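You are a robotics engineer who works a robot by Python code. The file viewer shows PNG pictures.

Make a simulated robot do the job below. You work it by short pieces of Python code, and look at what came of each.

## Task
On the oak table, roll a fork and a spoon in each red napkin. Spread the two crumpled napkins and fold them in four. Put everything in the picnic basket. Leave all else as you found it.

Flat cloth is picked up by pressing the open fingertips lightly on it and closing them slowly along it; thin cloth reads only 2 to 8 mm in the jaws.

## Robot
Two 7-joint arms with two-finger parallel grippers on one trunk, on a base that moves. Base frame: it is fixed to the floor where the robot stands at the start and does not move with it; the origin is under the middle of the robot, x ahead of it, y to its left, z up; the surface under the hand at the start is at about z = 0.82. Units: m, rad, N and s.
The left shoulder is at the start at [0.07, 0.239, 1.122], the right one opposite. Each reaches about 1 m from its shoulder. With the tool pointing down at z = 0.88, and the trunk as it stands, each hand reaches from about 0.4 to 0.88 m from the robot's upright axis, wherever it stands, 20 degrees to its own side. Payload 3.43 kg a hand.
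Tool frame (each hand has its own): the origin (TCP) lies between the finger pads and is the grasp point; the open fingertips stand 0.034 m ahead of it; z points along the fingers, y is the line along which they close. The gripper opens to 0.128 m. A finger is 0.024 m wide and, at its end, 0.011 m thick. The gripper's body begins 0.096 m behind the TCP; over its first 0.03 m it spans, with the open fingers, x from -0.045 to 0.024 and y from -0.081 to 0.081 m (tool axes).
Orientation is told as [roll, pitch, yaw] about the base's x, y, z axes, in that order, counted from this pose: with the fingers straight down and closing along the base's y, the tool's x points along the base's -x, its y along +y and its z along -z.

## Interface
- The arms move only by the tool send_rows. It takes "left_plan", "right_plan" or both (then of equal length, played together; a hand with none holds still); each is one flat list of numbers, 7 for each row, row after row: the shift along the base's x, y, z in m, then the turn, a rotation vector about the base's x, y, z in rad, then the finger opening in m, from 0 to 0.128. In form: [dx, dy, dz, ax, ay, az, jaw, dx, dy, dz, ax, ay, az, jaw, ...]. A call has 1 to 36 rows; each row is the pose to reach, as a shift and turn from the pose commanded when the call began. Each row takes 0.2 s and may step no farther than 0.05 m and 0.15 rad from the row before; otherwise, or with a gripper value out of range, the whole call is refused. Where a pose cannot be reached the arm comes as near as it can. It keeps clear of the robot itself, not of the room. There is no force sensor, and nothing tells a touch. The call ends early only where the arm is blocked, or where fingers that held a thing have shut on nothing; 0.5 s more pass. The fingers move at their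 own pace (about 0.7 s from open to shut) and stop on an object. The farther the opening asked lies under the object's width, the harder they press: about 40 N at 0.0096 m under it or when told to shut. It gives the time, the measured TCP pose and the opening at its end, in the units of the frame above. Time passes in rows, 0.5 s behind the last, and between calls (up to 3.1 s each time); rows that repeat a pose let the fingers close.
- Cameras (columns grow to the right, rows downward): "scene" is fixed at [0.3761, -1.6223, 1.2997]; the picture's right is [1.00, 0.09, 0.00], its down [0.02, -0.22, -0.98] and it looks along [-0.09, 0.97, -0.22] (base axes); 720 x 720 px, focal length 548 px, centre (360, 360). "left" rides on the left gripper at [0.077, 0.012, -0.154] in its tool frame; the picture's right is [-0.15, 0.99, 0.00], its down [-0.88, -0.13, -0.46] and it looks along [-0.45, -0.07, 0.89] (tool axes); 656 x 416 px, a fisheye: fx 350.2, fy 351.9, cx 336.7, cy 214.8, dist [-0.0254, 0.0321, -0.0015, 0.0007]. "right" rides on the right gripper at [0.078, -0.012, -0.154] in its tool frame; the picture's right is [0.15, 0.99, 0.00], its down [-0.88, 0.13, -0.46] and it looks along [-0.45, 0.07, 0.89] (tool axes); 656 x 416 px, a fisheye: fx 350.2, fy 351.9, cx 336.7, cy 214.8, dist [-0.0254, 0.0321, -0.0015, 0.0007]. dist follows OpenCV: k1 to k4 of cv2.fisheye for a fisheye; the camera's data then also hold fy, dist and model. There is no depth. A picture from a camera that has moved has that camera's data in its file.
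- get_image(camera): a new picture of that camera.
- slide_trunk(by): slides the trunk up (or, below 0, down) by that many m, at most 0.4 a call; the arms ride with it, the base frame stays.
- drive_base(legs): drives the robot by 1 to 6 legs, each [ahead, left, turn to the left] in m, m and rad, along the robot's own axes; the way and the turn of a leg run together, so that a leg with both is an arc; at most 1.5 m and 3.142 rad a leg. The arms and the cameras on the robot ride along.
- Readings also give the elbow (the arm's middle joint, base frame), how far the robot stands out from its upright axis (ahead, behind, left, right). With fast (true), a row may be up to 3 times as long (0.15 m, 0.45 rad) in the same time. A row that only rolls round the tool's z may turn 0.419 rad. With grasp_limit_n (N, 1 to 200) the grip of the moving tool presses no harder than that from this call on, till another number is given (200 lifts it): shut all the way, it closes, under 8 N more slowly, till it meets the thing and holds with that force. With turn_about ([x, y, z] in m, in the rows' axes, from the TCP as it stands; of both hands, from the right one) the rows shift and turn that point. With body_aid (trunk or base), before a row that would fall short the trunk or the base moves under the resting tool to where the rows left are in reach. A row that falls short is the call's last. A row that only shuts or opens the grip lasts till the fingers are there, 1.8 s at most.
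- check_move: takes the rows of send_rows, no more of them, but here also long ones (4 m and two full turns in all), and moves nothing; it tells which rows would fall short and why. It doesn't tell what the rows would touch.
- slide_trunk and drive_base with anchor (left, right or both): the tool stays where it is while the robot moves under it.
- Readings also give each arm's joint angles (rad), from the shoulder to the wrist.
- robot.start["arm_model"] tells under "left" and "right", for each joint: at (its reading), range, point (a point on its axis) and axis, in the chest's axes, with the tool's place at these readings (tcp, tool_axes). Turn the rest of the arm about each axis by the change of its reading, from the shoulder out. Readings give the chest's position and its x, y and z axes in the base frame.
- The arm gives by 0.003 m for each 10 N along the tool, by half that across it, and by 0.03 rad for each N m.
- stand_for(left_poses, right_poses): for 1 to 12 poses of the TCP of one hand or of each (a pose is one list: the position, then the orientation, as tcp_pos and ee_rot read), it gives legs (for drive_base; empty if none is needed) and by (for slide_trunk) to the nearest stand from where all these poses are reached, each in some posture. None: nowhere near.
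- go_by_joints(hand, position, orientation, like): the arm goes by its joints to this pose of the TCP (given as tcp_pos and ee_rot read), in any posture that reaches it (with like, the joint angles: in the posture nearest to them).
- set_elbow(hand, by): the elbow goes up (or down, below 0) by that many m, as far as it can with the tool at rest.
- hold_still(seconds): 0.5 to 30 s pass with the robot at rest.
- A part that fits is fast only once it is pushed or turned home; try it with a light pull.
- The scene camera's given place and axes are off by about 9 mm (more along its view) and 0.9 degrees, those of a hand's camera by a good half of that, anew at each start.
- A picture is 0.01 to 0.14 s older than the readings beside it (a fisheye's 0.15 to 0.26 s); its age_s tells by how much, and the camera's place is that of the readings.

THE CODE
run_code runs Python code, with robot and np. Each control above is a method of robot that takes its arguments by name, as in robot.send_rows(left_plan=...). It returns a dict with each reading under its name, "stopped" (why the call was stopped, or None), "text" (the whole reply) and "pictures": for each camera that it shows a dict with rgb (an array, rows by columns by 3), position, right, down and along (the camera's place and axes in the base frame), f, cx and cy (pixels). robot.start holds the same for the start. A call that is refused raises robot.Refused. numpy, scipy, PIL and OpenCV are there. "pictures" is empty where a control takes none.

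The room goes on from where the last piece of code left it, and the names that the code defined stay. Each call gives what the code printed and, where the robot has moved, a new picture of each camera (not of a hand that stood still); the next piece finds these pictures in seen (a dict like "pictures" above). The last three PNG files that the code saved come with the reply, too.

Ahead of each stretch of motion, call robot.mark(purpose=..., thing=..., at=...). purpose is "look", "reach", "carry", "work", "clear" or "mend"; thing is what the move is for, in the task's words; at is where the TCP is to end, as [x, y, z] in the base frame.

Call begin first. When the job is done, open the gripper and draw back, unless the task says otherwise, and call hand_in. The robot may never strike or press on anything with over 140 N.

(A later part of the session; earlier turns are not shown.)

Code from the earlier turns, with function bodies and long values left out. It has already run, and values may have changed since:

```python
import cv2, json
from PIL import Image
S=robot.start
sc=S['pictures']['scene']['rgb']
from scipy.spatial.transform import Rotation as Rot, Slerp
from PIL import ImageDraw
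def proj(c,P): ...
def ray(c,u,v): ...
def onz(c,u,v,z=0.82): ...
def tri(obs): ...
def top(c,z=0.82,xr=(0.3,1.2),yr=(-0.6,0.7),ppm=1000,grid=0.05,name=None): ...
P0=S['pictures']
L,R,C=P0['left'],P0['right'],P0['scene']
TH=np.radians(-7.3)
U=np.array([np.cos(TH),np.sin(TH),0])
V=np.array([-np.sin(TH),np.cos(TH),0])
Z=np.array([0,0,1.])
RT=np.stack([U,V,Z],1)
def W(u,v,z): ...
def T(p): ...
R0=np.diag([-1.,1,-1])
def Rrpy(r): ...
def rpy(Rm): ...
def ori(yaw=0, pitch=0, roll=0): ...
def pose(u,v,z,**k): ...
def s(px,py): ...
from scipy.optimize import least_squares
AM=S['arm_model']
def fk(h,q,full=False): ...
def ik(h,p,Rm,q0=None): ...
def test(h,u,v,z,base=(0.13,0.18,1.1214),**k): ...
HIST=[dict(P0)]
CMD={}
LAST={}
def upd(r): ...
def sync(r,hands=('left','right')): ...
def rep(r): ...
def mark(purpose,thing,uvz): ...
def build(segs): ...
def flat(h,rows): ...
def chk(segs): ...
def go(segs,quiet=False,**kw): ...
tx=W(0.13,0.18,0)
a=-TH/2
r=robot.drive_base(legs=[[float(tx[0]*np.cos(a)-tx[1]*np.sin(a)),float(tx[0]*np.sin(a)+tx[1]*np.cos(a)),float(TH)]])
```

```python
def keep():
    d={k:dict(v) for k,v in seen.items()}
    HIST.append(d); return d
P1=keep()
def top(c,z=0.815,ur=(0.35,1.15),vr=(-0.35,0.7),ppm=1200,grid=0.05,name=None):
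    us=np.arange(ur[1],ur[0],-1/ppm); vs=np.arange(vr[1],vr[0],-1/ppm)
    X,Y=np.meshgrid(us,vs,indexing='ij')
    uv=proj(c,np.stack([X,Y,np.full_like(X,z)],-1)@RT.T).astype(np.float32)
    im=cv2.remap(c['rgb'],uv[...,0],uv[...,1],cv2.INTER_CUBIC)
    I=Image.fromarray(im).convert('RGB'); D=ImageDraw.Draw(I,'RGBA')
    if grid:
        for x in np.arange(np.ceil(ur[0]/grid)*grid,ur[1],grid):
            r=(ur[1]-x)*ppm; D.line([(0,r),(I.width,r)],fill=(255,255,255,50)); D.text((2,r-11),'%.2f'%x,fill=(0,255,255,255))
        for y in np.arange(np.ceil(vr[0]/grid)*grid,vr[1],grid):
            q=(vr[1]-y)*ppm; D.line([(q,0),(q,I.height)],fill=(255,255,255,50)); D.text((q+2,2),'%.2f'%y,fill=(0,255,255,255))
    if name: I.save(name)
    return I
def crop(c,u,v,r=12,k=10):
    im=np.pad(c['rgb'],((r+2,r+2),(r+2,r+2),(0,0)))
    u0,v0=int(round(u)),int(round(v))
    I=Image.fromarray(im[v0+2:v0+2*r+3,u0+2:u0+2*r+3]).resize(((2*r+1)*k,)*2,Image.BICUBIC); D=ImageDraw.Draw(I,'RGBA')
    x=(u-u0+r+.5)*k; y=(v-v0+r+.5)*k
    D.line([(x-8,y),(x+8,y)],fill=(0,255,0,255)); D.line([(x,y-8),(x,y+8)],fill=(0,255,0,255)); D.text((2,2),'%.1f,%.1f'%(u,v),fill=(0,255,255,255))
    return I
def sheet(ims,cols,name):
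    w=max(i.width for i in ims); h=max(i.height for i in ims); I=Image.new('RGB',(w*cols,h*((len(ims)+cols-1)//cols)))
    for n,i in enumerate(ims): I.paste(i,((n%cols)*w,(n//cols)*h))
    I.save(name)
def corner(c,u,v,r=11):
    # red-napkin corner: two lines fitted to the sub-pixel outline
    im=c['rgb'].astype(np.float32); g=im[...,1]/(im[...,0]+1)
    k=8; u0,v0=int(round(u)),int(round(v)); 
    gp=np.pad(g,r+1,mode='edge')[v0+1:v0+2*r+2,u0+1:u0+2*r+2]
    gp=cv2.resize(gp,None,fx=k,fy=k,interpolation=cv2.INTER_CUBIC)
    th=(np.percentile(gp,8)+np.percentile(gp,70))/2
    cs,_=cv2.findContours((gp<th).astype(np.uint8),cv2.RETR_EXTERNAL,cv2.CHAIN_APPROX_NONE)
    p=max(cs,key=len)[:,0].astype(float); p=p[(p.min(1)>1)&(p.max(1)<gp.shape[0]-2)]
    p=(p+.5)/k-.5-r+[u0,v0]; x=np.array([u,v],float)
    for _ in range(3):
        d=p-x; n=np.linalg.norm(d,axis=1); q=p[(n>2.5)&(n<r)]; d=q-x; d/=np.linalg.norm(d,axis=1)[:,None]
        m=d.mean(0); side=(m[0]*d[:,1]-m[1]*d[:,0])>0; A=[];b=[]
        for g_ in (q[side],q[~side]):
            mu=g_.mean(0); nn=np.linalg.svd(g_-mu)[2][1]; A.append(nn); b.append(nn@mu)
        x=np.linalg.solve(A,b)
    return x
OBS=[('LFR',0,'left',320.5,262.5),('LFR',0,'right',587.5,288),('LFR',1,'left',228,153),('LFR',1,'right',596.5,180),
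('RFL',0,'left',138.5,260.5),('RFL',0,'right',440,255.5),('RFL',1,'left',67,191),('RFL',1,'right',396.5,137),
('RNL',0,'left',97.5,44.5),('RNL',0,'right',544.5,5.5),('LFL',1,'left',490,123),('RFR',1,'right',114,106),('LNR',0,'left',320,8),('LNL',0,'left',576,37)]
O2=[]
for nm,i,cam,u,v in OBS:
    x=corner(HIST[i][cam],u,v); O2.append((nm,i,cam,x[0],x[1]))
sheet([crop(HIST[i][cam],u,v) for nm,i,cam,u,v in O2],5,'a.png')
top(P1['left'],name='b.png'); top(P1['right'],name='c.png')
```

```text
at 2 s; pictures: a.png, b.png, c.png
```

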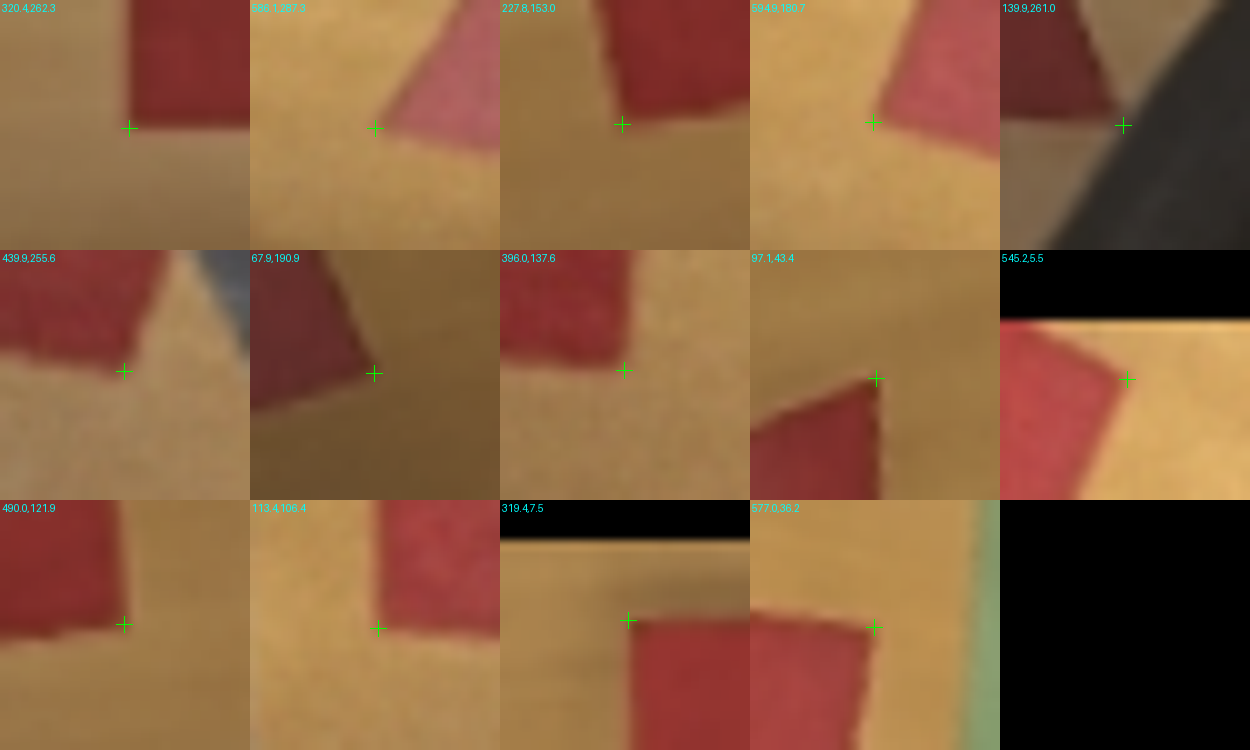

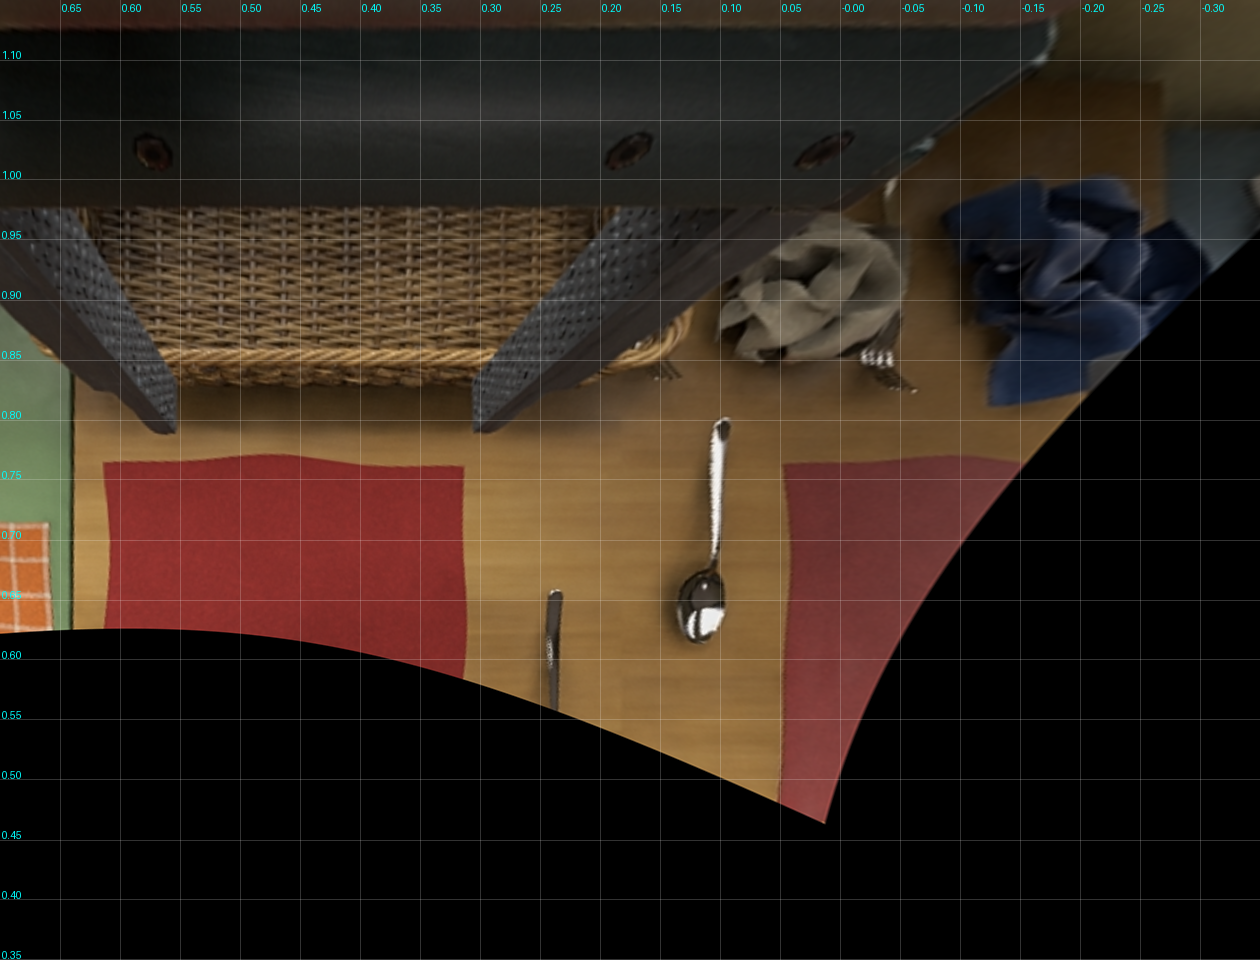

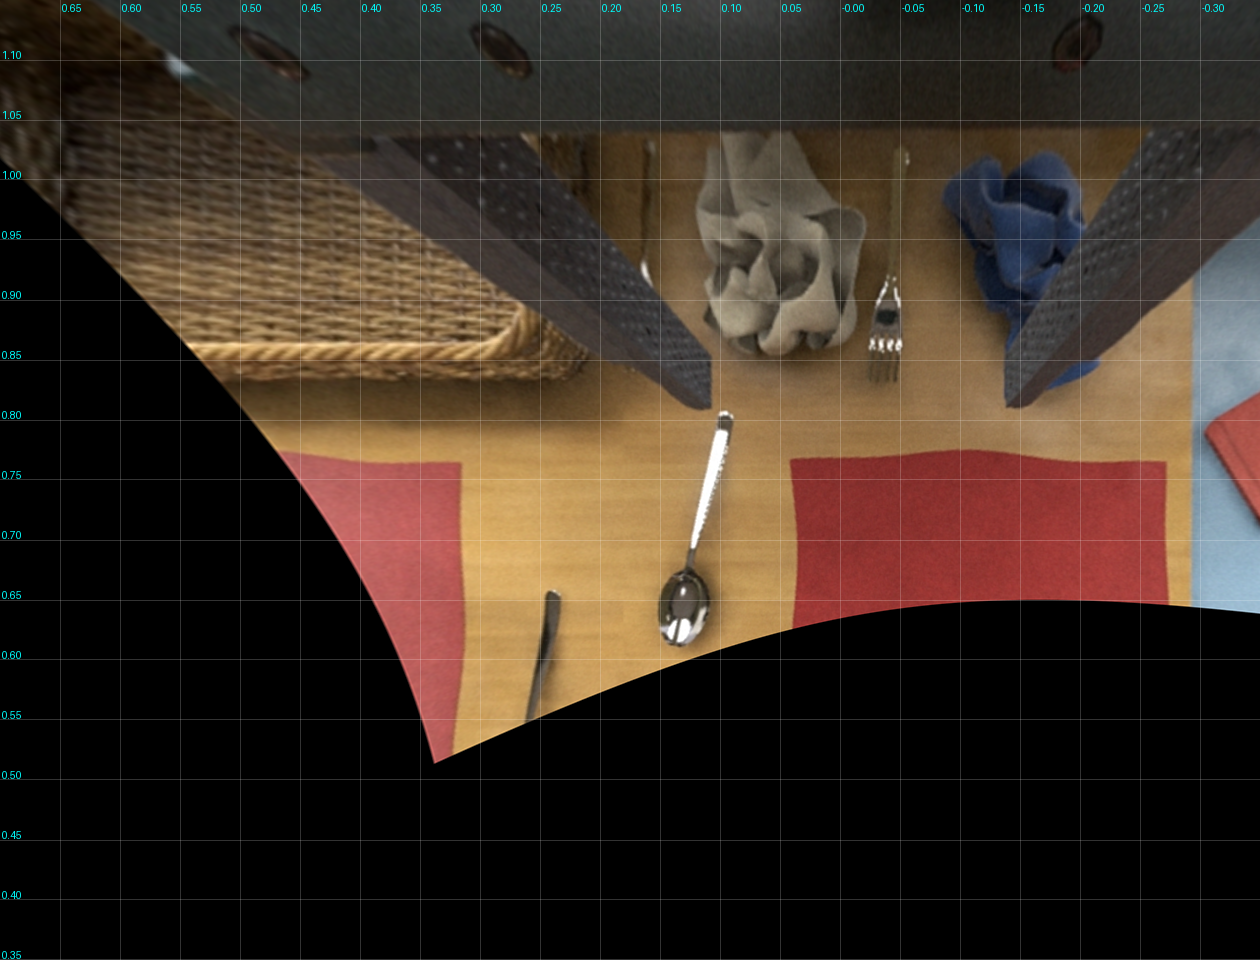

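```python
def toolpose(i,h): return TP[i][h]
TP=[{h:(np.array(S[h+'_tcp_pos']),Rrpy(S[h+'_ee_rot']),0.128) for h in ('left','right')},
    {h:(np.array(LAST[h+'_tcp_pos']),Rrpy(LAST[h+'_ee_rot']),0.128) for h in ('left','right')}]
ims=[]
for h in ('left','right'):
    p,Rm,j=TP[1][h]; c=P1[h]
    print(h,np.round(Rm.T@(c['position']-p),4))
    for sy in (-1,1):
        pts=[proj(c,p+Rm@np.array([sx*0.012,sy*yy,0.034])) for sx in (-1,1) for yy in (0.064,0.075)]
        m=np.mean(pts,0); I=crop(c,*m,r=30,k=10); D=ImageDraw.Draw(I)
        for q in pts:
            x,y=(q-np.round(m)+30.5)*10; D.ellipse([x-3,y-3,x+3,y+3],fill=(255,255,0))
        print(np.round(m),np.round(pts,1).tolist())
        ims.append(I)
sheet(ims,2,'a.png')
```

```text
left [ 0.0772  0.0123 -0.1543]
[224. 202.] [[237.1, 218.3], [221.3, 220.5], [226.9, 183.1], [210.6, 185.9]]
[451. 171.] [[443.0, 190.9], [460.0, 188.8], [441.9, 153.1], [459.6, 151.2]]
right [ 0.0781 -0.0113 -0.154 ]
[221. 173.] [[229.0, 192.7], [212.1, 190.5], [230.0, 154.9], [212.4, 153.0]]
[448. 204.] [[434.9, 220.2], [450.7, 222.4], [445.1, 185.0], [461.4, 187.8]]
at 2 s; pictures: a.png
```

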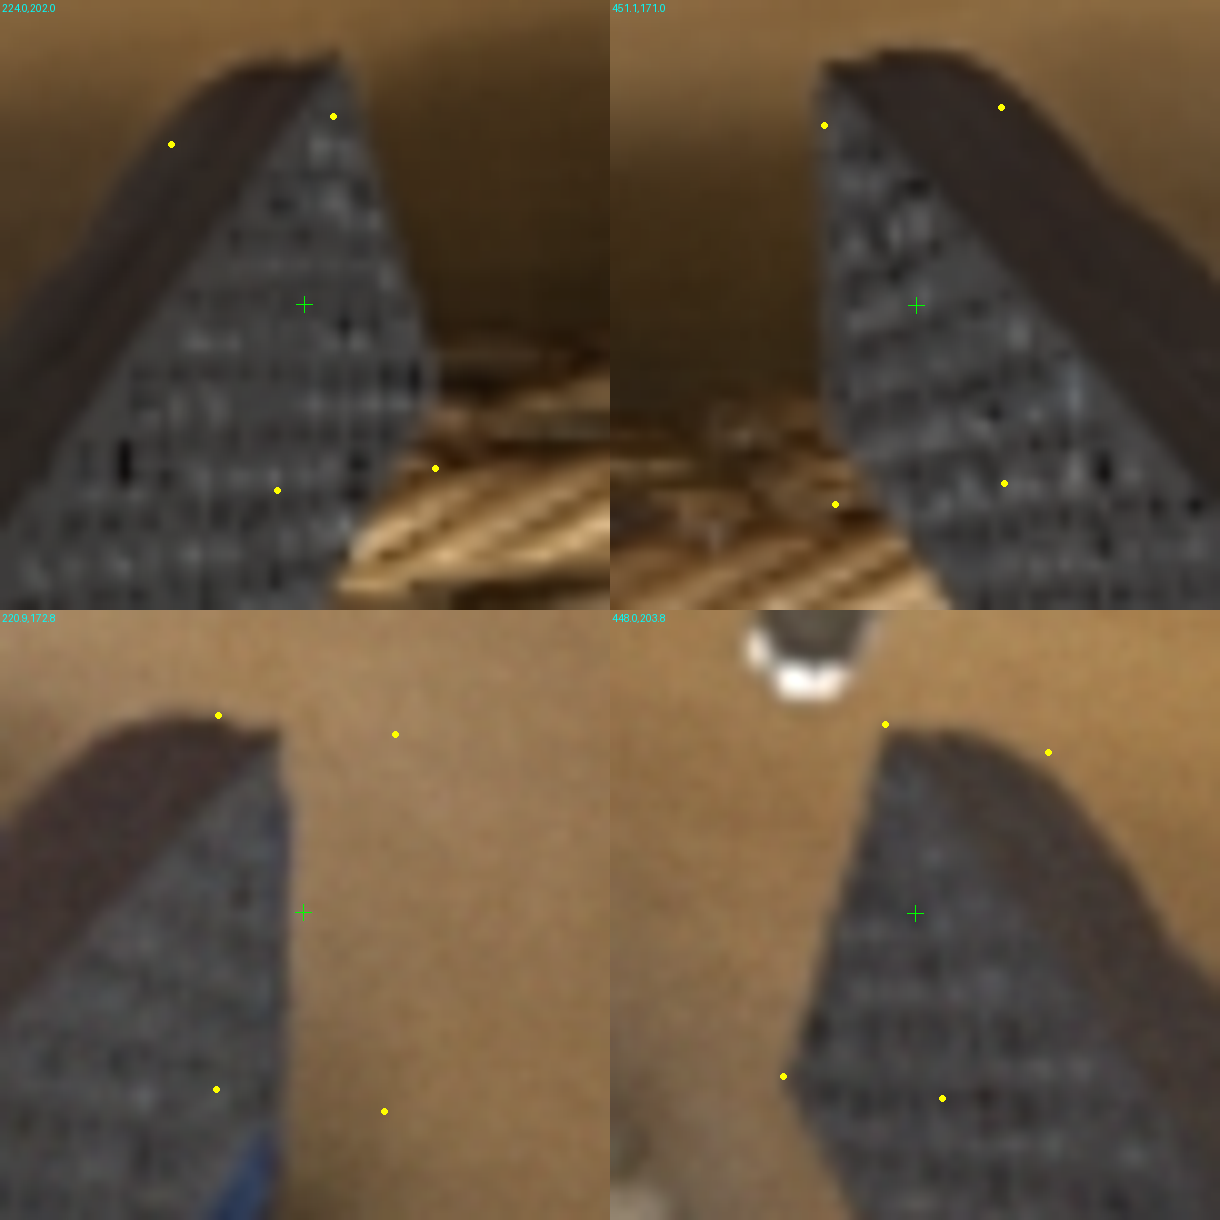

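```python
CAL={'left':np.zeros(6),'right':np.zeros(6),'scene':np.zeros(6)}
def fix(c,name,cal=None):
    x=(CAL if cal is None else cal)[name]; A=np.stack([c['right'],c['down'],c['along']],1)
    Uu,_,Vt=np.linalg.svd(A); A=Uu@Vt
    d=dict(c); d['position']=c['position']+A@x[:3]; A=A@Rot.from_rotvec(x[3:]).as_matrix()
    d['right'],d['down'],d['along']=A.T; return d
FING=[('left',1,-1,227.5,176.7),('left',-1,-1,237.5,210),('left',1,1,441.5,146.7),('left',-1,1,442,182.5),
('right',1,-1,218.7,154.5),('right',-1,-1,219,190),('right',1,1,445,185.5),('right',-1,1,435,220)]
SCR=[('left',0,-1,122,328),('left',1,-1,198,328),('left',1,1,454,303),('left',0,1,548,284),('right',0,-1,87,316),('right',1,-1,189,342),('right',1,1,484,367),('right',0,1,567,361)]
OS=[('LFR',0,'scene',*s(602,428)),('RFL',0,'scene',*s(652,535)),('RNL',0,'scene',*s(174,506)),('RFR',0,'scene',*s(703,704)),('RNR',0,'scene',*s(130,660)),('LNR',0,'scene',*s(200,402)),('LNL',0,'scene',*s(226,324)),('LFL',0,'scene',*s(590,338))]
def calib(obs):
    names=sorted({o[0] for o in obs}); x0=np.zeros(18+7+2*len(names)); x0[18:25]=[0.816,0.012,0.064,0.024,0.066,0.035,-0.1]
    for n,nm in enumerate(names):
        o=[o for o in obs if o[0]==nm][0]; x0[25+2*n:27+2*n]=onz(HIST[o[1]][o[2]],o[3],o[4],0.816)[:2]
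    def f(x):
        cal={'left':x[:6],'right':x[6:12],'scene':x[12:18]}; r=[]
        for nm,i,cam,u,v in obs:
            n=names.index(nm); r+=list((proj(fix(HIST[i][cam],cam,cal),[*x[25+2*n:27+2*n],x[18]])-[u,v])/0.7)
        for h,sx,sy,u,v in FING:
            p,Rm,j=TP[1][h]; r+=list((proj(fix(HIST[1][h],h,cal),p+Rm@[sx*x[19],sy*x[20],0.034])-[u,v])/0.7)
        for h,k,sy,u,v in SCR:
            p,Rm,j=TP[1][h]; r+=list((proj(fix(HIST[1][h],h,cal),p+Rm@[x[21],sy*x[22+k],x[24]])-[u,v])/1.5)
        for k,sp,sr in (('left',.003,.006),('right',.003,.006),('scene',.007,.01)): r+=list(cal[k][:3]/sp)+list(cal[k][3:]/sr)
        r+=[(x[20]-0.064)/0.0004,(x[21]-0.024)/0.002]
        return np.array(r)
    R_=least_squares(f,x0,x_scale=0.003); x=R_.x; cov=np.linalg.inv(R_.jac.T@R_.jac)
    print('res',np.round(R_.fun[:2*len(obs)+32],1)); print('z',x[18],'+-',cov[18,18]**.5,np.round(x[19:25],4))
    for k,i in (('left',0),('right',6),('scene',12)): CAL[k]=x[i:i+6]; print(k,np.round(CAL[k],4))
    return {nm:np.round(T([*x[25+2*n:27+2*n],x[18]]),4) for n,nm in enumerate(names)}
print(calib(O2+OS))
```

```text
res [ 0.8 -0.8 -0.3  0.  -0.5 -0.2 -0.1 -0.1  0.7 -0.3  0.5  0.5 -0.8  0.3
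 -0.5  0.2 -0.1 -0.2 -0.1  0.1  0.   0.7  0.  -0.   0.1 -0.1 -0.  -0.1
  2.2  0.1 -1.  -0.1  0.3 -0.9  0.1  0.2 -0.  -0.   0.2  1.   0.4 -0.8
 -2.2  0.4  0.7  0.7 -0.3 -0.1 -0.3  0.9  0.5 -0.2  1.  -0.8 -0.3  1.2
  0.1 -0.6  0.2 -0.8 -0.2  0.1 -0.5  0.  -0.1 -0.2  0.1 -0.4  0.  -0.1
  0.2 -0.2 -0.3  0.3 -0.5  0.7]
z 0.8163168118638989 +- 0.0013844934919437525 [ 0.0112  0.0643  0.0238  0.0518  0.0286 -0.1053]
left [-0.001   0.0038 -0.0022 -0.0039  0.0043  0.0005]
right [0.0017 0.0004 0.0093 0.0026 0.0062 0.0015]
scene [ 0.0031 -0.0013  0.0019  0.0047 -0.0016  0.0042]
{'LFL': array([0.7697, 0.616 , 0.8163]), 'LFR': array([0.766 , 0.3126, 0.8163]), 'LNL': array([0.4642, 0.6251, 0.8163]), 'LNR': array([0.4621, 0.3203, 0.8163]), 'RFL': array([0.7687, 0.0446, 0.8163]), 'RFR': array([ 0.7666, -0.2592,  0.8163]), 'RNL': array([0.464 , 0.0521, 0.8163]), 'RNR': array([ 0.464 , -0.2549,  0.8163])}
at 2 s; pictures: none, as the robot has not moved
```

```python
def cam(i,name): return fix(HIST[i][name],name)
def side(c,p0,p1,zr=(0.80,0.87),ppm=5000,ext=0.02):
    # view onto the upright plane through p0,p1 (table uv)
    p0=np.array(p0);p1=np.array(p1); Ln=np.linalg.norm(p1-p0); d=(p1-p0)/Ln
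    ss=np.arange(-ext,Ln+ext,1/ppm); zs=np.arange(zr[1],zr[0],-1/ppm); Zg,Sg=np.meshgrid(zs,ss,indexing='ij')
    uv=proj(c,np.stack([p0[0]+d[0]*Sg,p0[1]+d[1]*Sg,Zg],-1)@RT.T).astype(np.float32)
    I=Image.fromarray(cv2.remap(c['rgb'],uv[...,0],uv[...,1],cv2.INTER_CUBIC)); D=ImageDraw.Draw(I,'RGBA')
    for z in np.arange(np.ceil(zr[0]*100)/100,zr[1],0.01): r=(zr[1]-z)*ppm; D.line([(0,r),(I.width,r)],fill=(255,255,255,70)); D.text((2,r-11),'%.2f'%z,fill=(0,255,255,255))
    for x in np.arange(0,Ln+ext,0.02): q=(x+ext)*ppm; D.line([(q,0),(q,I.height)],fill=(255,255,255,70)); D.text((q+2,2),'%.2f'%x,fill=(0,255,255,255))
    return I
kw=dict(ur=(0.44,1.06),vr=(-0.1,0.3),ppm=1500,grid=0.02)
sheet([top(cam(0,'left'),z=0.83,**kw),top(cam(1,'right'),z=0.83,**kw)],2,'a.png')
sheet([top(cam(1,'left'),z=0.83,**kw),top(cam(0,'right'),z=0.83,**kw)],2,'b.png')
sheet([side(cam(0,'scene'),(0.62,0.124),(0.805,0.097)),side(cam(1,'right'),(0.62,0.124),(0.805,0.097)),side(cam(0,'scene'),(0.47,0.252),(0.658,0.237))],1,'c.png')
```

```text
at 2 s; pictures: a.png, b.png, c.png
```

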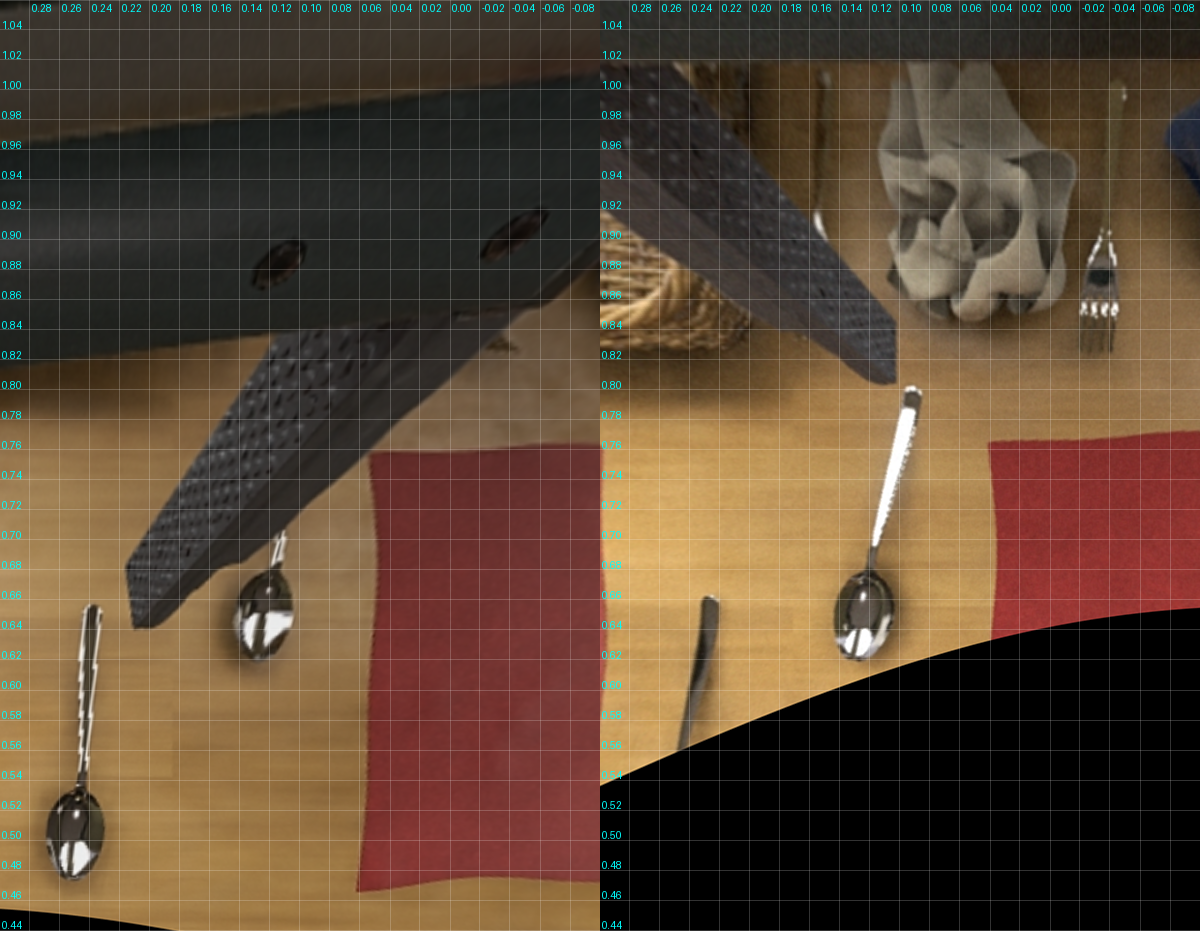

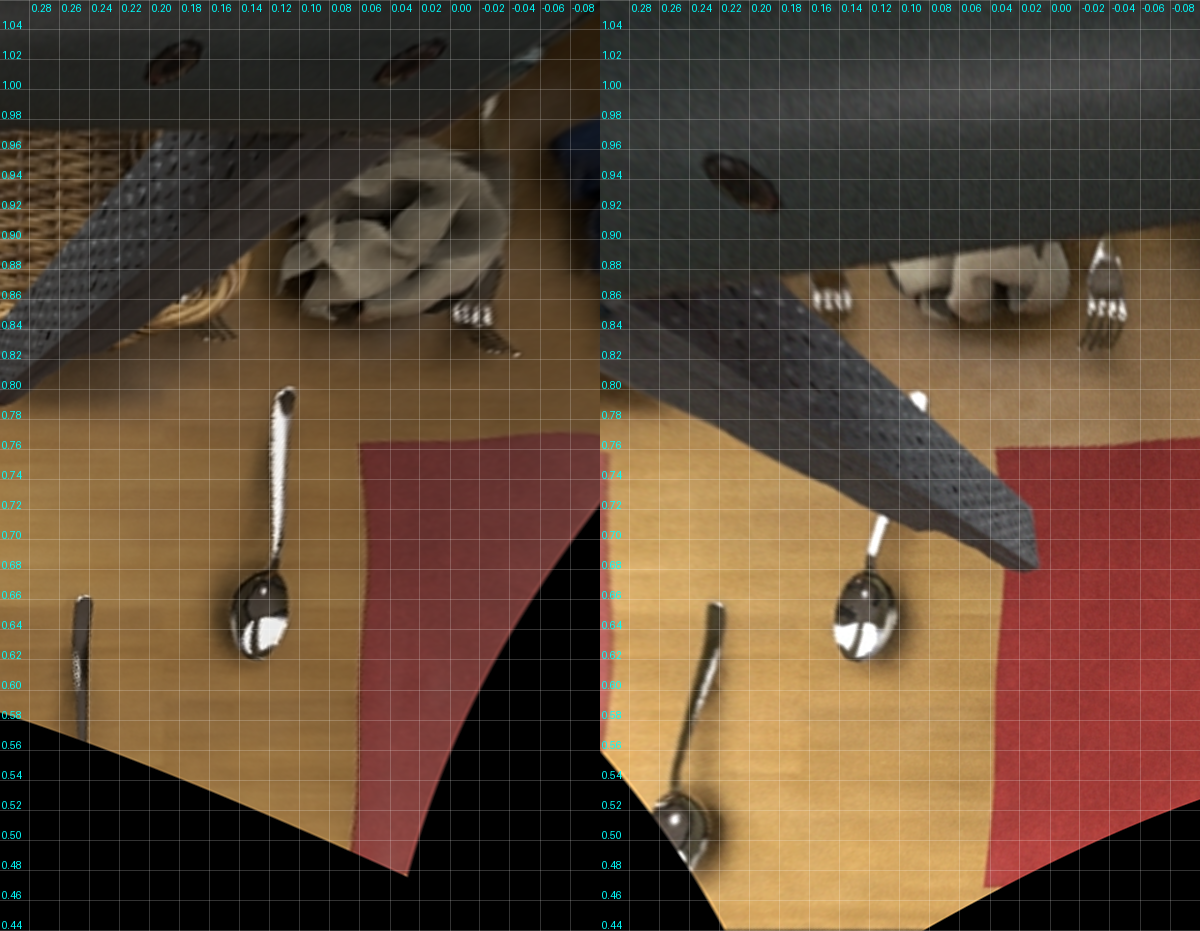

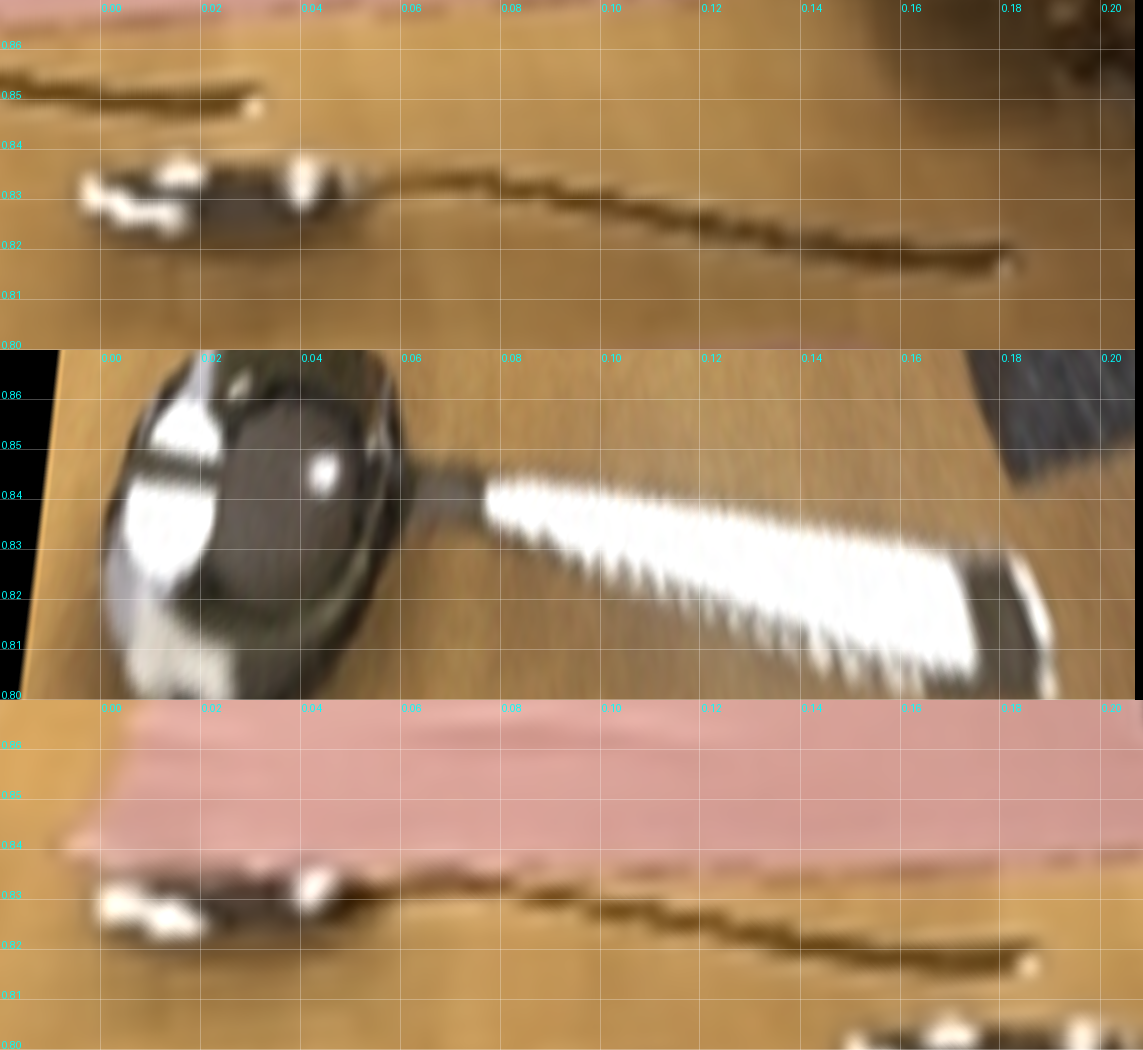

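```python
RL=ori(yaw=-4); RR=ori(yaw=-8.9)
segs=[dict(left=((0.555,0.244,0.915),RL,0.04),right=((0.70,0.1155,0.915),RR,0.04)),
      dict(left=((0.555,0.244,0.855),None,None),right=((0.70,0.1155,0.855),None,None))]
chk(segs)
chk(segs+[dict(left=((0.555,0.26,0.90),None,None),right=((0.70,0.10,0.90),None,None)),
  dict(left=((0.548,0.4565,0.89),ori(yaw=90),None),right=((0.548,-0.0925,0.89),ori(yaw=-90),None)),
  dict(left=((0.548,0.4565,0.857),None,None),right=((0.548,-0.0925,0.857),None,None))])
```

```text
9 rows: every row is in reach
24 rows: every row is in reach
at 2 s; pictures: scene
```

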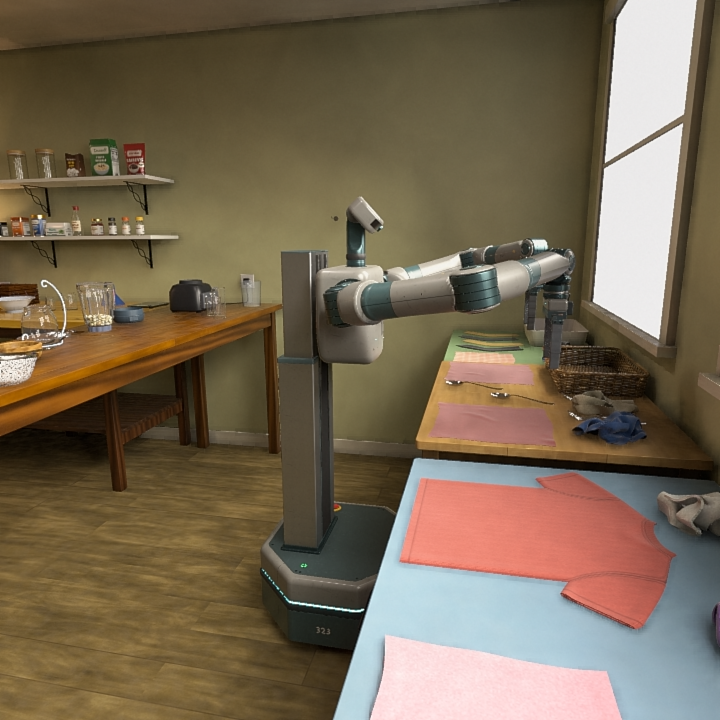

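```python
def keep():
    d={k:dict(v) for k,v in seen.items()}
    HIST.append(d); TP.append({h:(np.array(LAST[h+'_tcp_pos']),Rrpy(LAST[h+'_ee_rot']),LAST[h+'_grip_width']) for h in ('left','right')})
    return len(HIST)-1
mark('reach','spoons',(0.555,0.244,0.855))
r=go([dict(left=((0.555,0.244,0.905),RL,0.04),right=((0.70,0.1155,0.905),RR,0.04))]); print(r['pictures'].keys())
```

```text
t 4.8 stopped: None
left uvz [0.5541 0.2431 0.9058] err mm [-0.9 -0.9  0.8] rot err [-0.002 -0.002  0.   ] jaw 0.0403 q [ 1.71  0.45 -1.65  2.26 -1.5   1.48 -1.41]
right uvz [0.6988 0.1142 0.9061] err mm [-1.2 -1.3  1.1] rot err [-0.004  0.003 -0.   ] jaw 0.0403 q [ 1.64  0.44 -1.61  1.82 -1.51  1.55 -1.6 ]
dict_keys([])
at 5 s; pictures: scene, right, left
```

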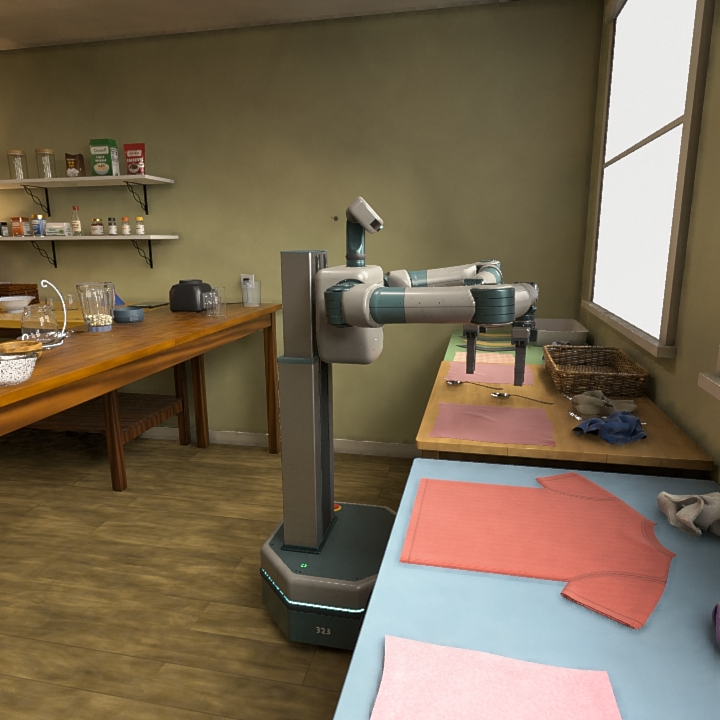

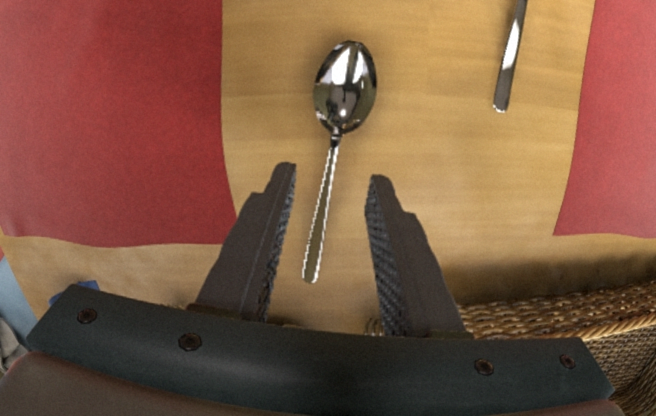

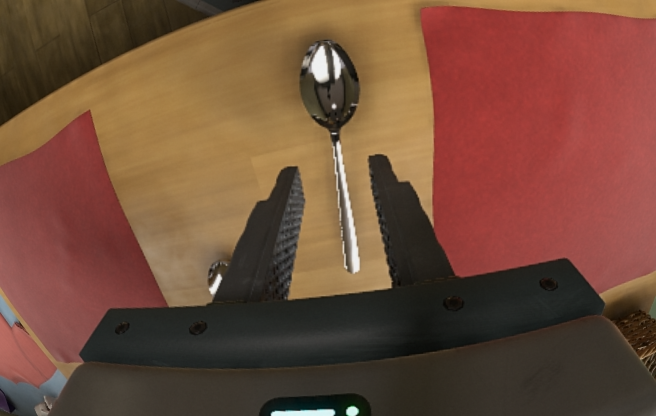

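```python
i=keep()
new=[('LNR',i,'left',420.5,6),('RNL',i,'left',90,110),('LFR',i,'right',553.5,234)]
for nm,k,cn,u,v in new:
    x=corner(HIST[k][cn],u,v); O2.append((nm,k,cn,x[0],x[1])); print(x)
print(calib(O2+OS))
def tipmark(I,ur,vr,ppm,pts,col=(0,255,0,255)):
    D=ImageDraw.Draw(I,'RGBA')
    for u,v in pts:
        x=(vr[1]-v)*ppm; y=(ur[1]-u)*ppm; D.ellipse([x-3,y-3,x+3,y+3],outline=col)
    return I
a=dict(ur=(0.45,0.69),vr=(0.17,0.33),ppm=3500); b=dict(ur=(0.60,0.84),vr=(0.04,0.2),ppm=3500)
sheet([tipmark(top(cam(i,'left'),z=0.832,grid=0.02,**a),pts=[(0.555,0.244)],**a),tipmark(top(cam(i,'right'),z=0.832,grid=0.02,**b),pts=[(0.70,0.1155)],**b)],2,'a.png')
```

```text
[419.87301471   7.6169206 ]
[ 89.24844363 109.02253535]
[552.18162514 235.20867178]
res [ 0.7 -0.8 -0.5  0.1 -0.8 -0.1 -0.2 -0.   0.6 -0.3  0.5  0.6 -1.   0.3
 -0.4  0.1 -0.8 -0.2 -0.  -0.1  0.   0.7  0.  -0.   1.7 -0.2 -0.  -0.1
 -1.2  0.3  0.6  0.1  0.5 -0.   2.2  0.1 -1.  -0.1  0.2 -0.8  0.1  0.2
  0.   0.   0.3  0.9  0.5 -0.7 -2.2  0.4  0.7  0.6 -0.3 -0.1 -0.2  0.7
  0.6 -0.3  0.9 -0.8 -0.4  1.2  0.  -0.6  0.  -0.7 -0.3  0.1 -0.6  0.1
 -0.1 -0.2  0.2 -0.4  0.1 -0.1  0.3 -0.2 -0.2  0.2 -0.5  0.6]
z 0.8165457008543854 +- 0.001260385690817173 [ 0.0112  0.0643  0.024   0.0518  0.0285 -0.1052]
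left [-0.001   0.0035 -0.002  -0.0051  0.0042  0.001 ]
right [0.0017 0.0002 0.0095 0.0018 0.0066 0.0015]
scene [ 0.0029 -0.0017  0.0023  0.0047 -0.0014  0.0043]
{'LFL': array([0.77  , 0.6157, 0.8165]), 'LFR': array([0.7662, 0.3124, 0.8165]), 'LNL': array([0.4647, 0.6247, 0.8165]), 'LNR': array([0.4625, 0.3215, 0.8165]), 'RFL': array([0.7687, 0.0446, 0.8165]), 'RFR': array([ 0.7667, -0.2588,  0.8165]), 'RNL': array([0.4641, 0.0519, 0.8165]), 'RNR': array([ 0.4641, -0.2545,  0.8165])}
at 5 s; pictures: a.png
```

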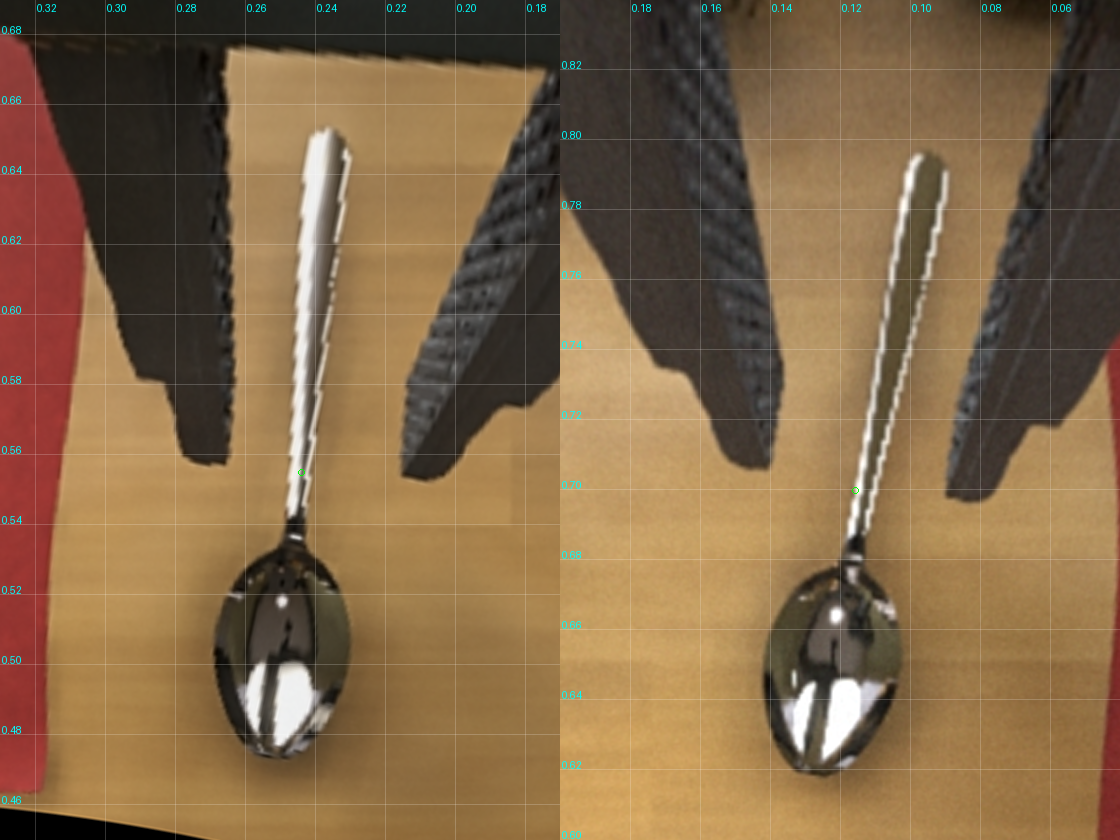

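```python
r=go([dict(left=((0.557,0.245,0.855),None,0.03),right=((0.702,0.1147,0.855),None,0.03),step=0.02),
      dict(left=(None,None,0.03),right=(None,None,0.03)),
      dict(left=(None,None,0.0),right=(None,None,0.0),n=1),dict(left=(None,None,0.0),right=(None,None,0.0),n=2)],grasp_limit_n=30)
if min(r['left_grip_width'],r['right_grip_width'])>0.002:
    mark('carry','spoons',(0.548,0.4565,0.857))
    r=go([dict(left=((0.557,0.25,0.885),None,None),right=((0.70,0.11,0.885),None,None),step=0.015),
      dict(left=((0.548,0.4565,0.885),ori(yaw=90),None),right=((0.548,-0.0925,0.885),ori(yaw=-90),None))])
```

```text
t 8.1 stopped: None
left uvz [0.5553 0.2441 0.856 ] err mm [-1.7 -0.9  1. ] rot err [-0.    -0.003  0.   ] jaw 0.0 q [ 1.62  0.45 -1.71  2.26 -1.62  1.45 -1.4 ]
right uvz [0.7002 0.1134 0.8565] err mm [-1.8 -1.3  1.5] rot err [-0.002  0.    -0.   ] jaw 0.0056 q [ 1.57  0.44 -1.64  1.82 -1.59  1.5  -1.6 ]
at 8 s; pictures: scene, right, left
```

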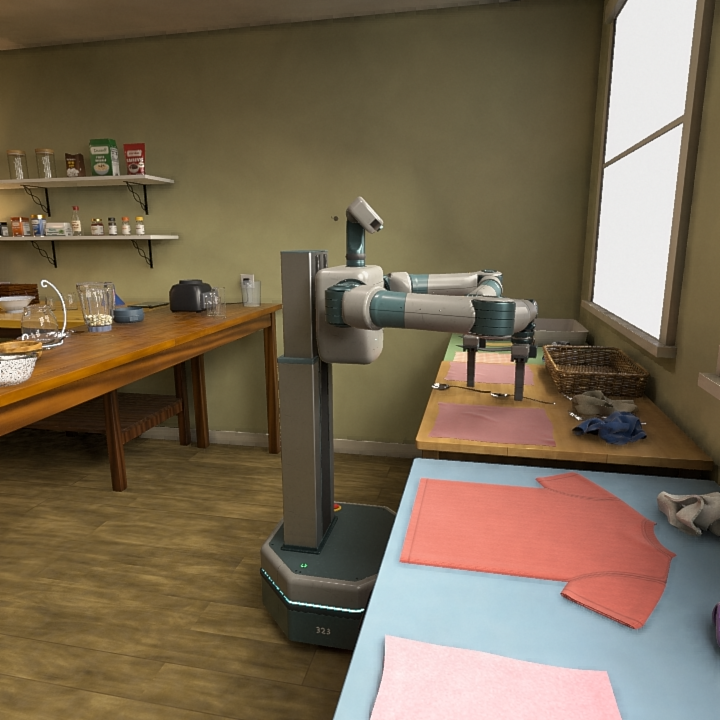

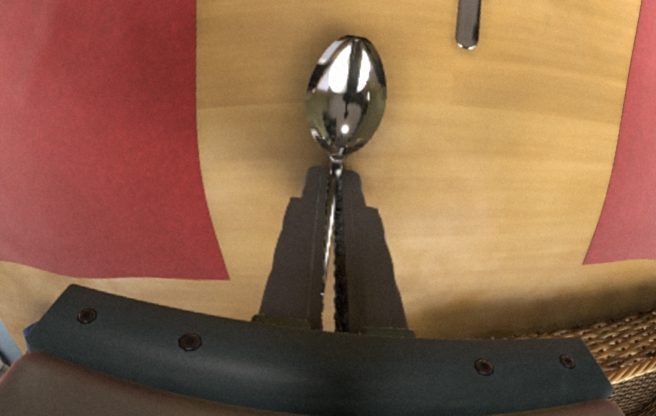

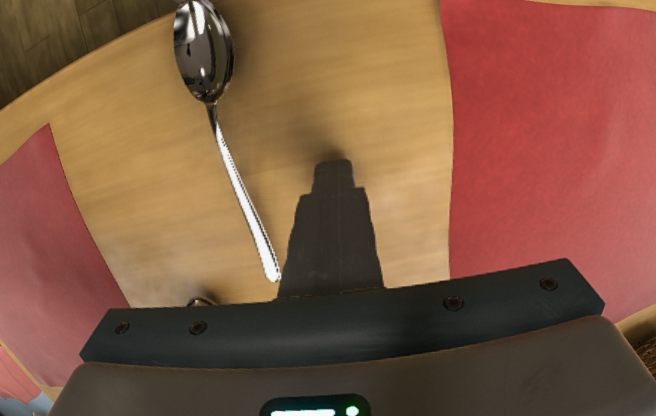

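```python
i=keep()
a=dict(ur=(0.39,0.67),vr=(0.12,0.32),ppm=3000)
sheet([top(cam(i,'left'),z=0.832,grid=0.02,**a),top(cam(i,'left'),z=0.818,grid=0.02,**a)],2,'a.png')
def zoom(c,box,k,name=None):
    I=Image.fromarray(c['rgb']).crop(box); I=I.resize((int(I.width*k),int(I.height*k)),Image.LANCZOS)
    if name: I.save(name)
    return I
zoom(HIST[i]['scene'],(415,340,585,430),8,'b.png')
zoom(HIST[i]['right'],(250,20,430,340),3,'c.png')
print(r['text'])
```

```text
clock: 8.1
left_tcp_pos: [0.5818, 0.1716, 0.856]
left_ee_rot: [0.0, -0.003, -0.197]
left_grip_width: 0.0
left_joint angles: [1.618, 0.447, -1.712, 2.26, -1.621, 1.452, -1.4]
left_elbow: [0.666, 0.496, 1.136]
right_tcp_pos: [0.7089, 0.0235, 0.8565]
right_ee_rot: [-0.002, 0.0, -0.283]
right_grip_width: 0.0056
right_joint angles: [1.573, 0.436, -1.644, 1.817, -1.592, 1.501, -1.602]
right_elbow: [0.569, -0.285, 1.12]
left joints allow a turn about the tool's z of: [1.571, -4.363]
right joints allow a turn about the tool's z of: [4.538, -1.396]
trunk travel left (down, up): [-0.602, 0.338]
robot x, y, heading: [0.1529, 0.1616, -0.125]
stands out: [0.62, 0.3, 0.46, 0.46]
chest position: [0.1548, 0.1617, 1.1214]
chest axes: [[0.9921, -0.1251, -0.0044], [0.1251, 0.9921, 0.0], [0.0044, -0.0006, 1.0]]
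at 8 s; pictures: a.png, b.png, c.png
```

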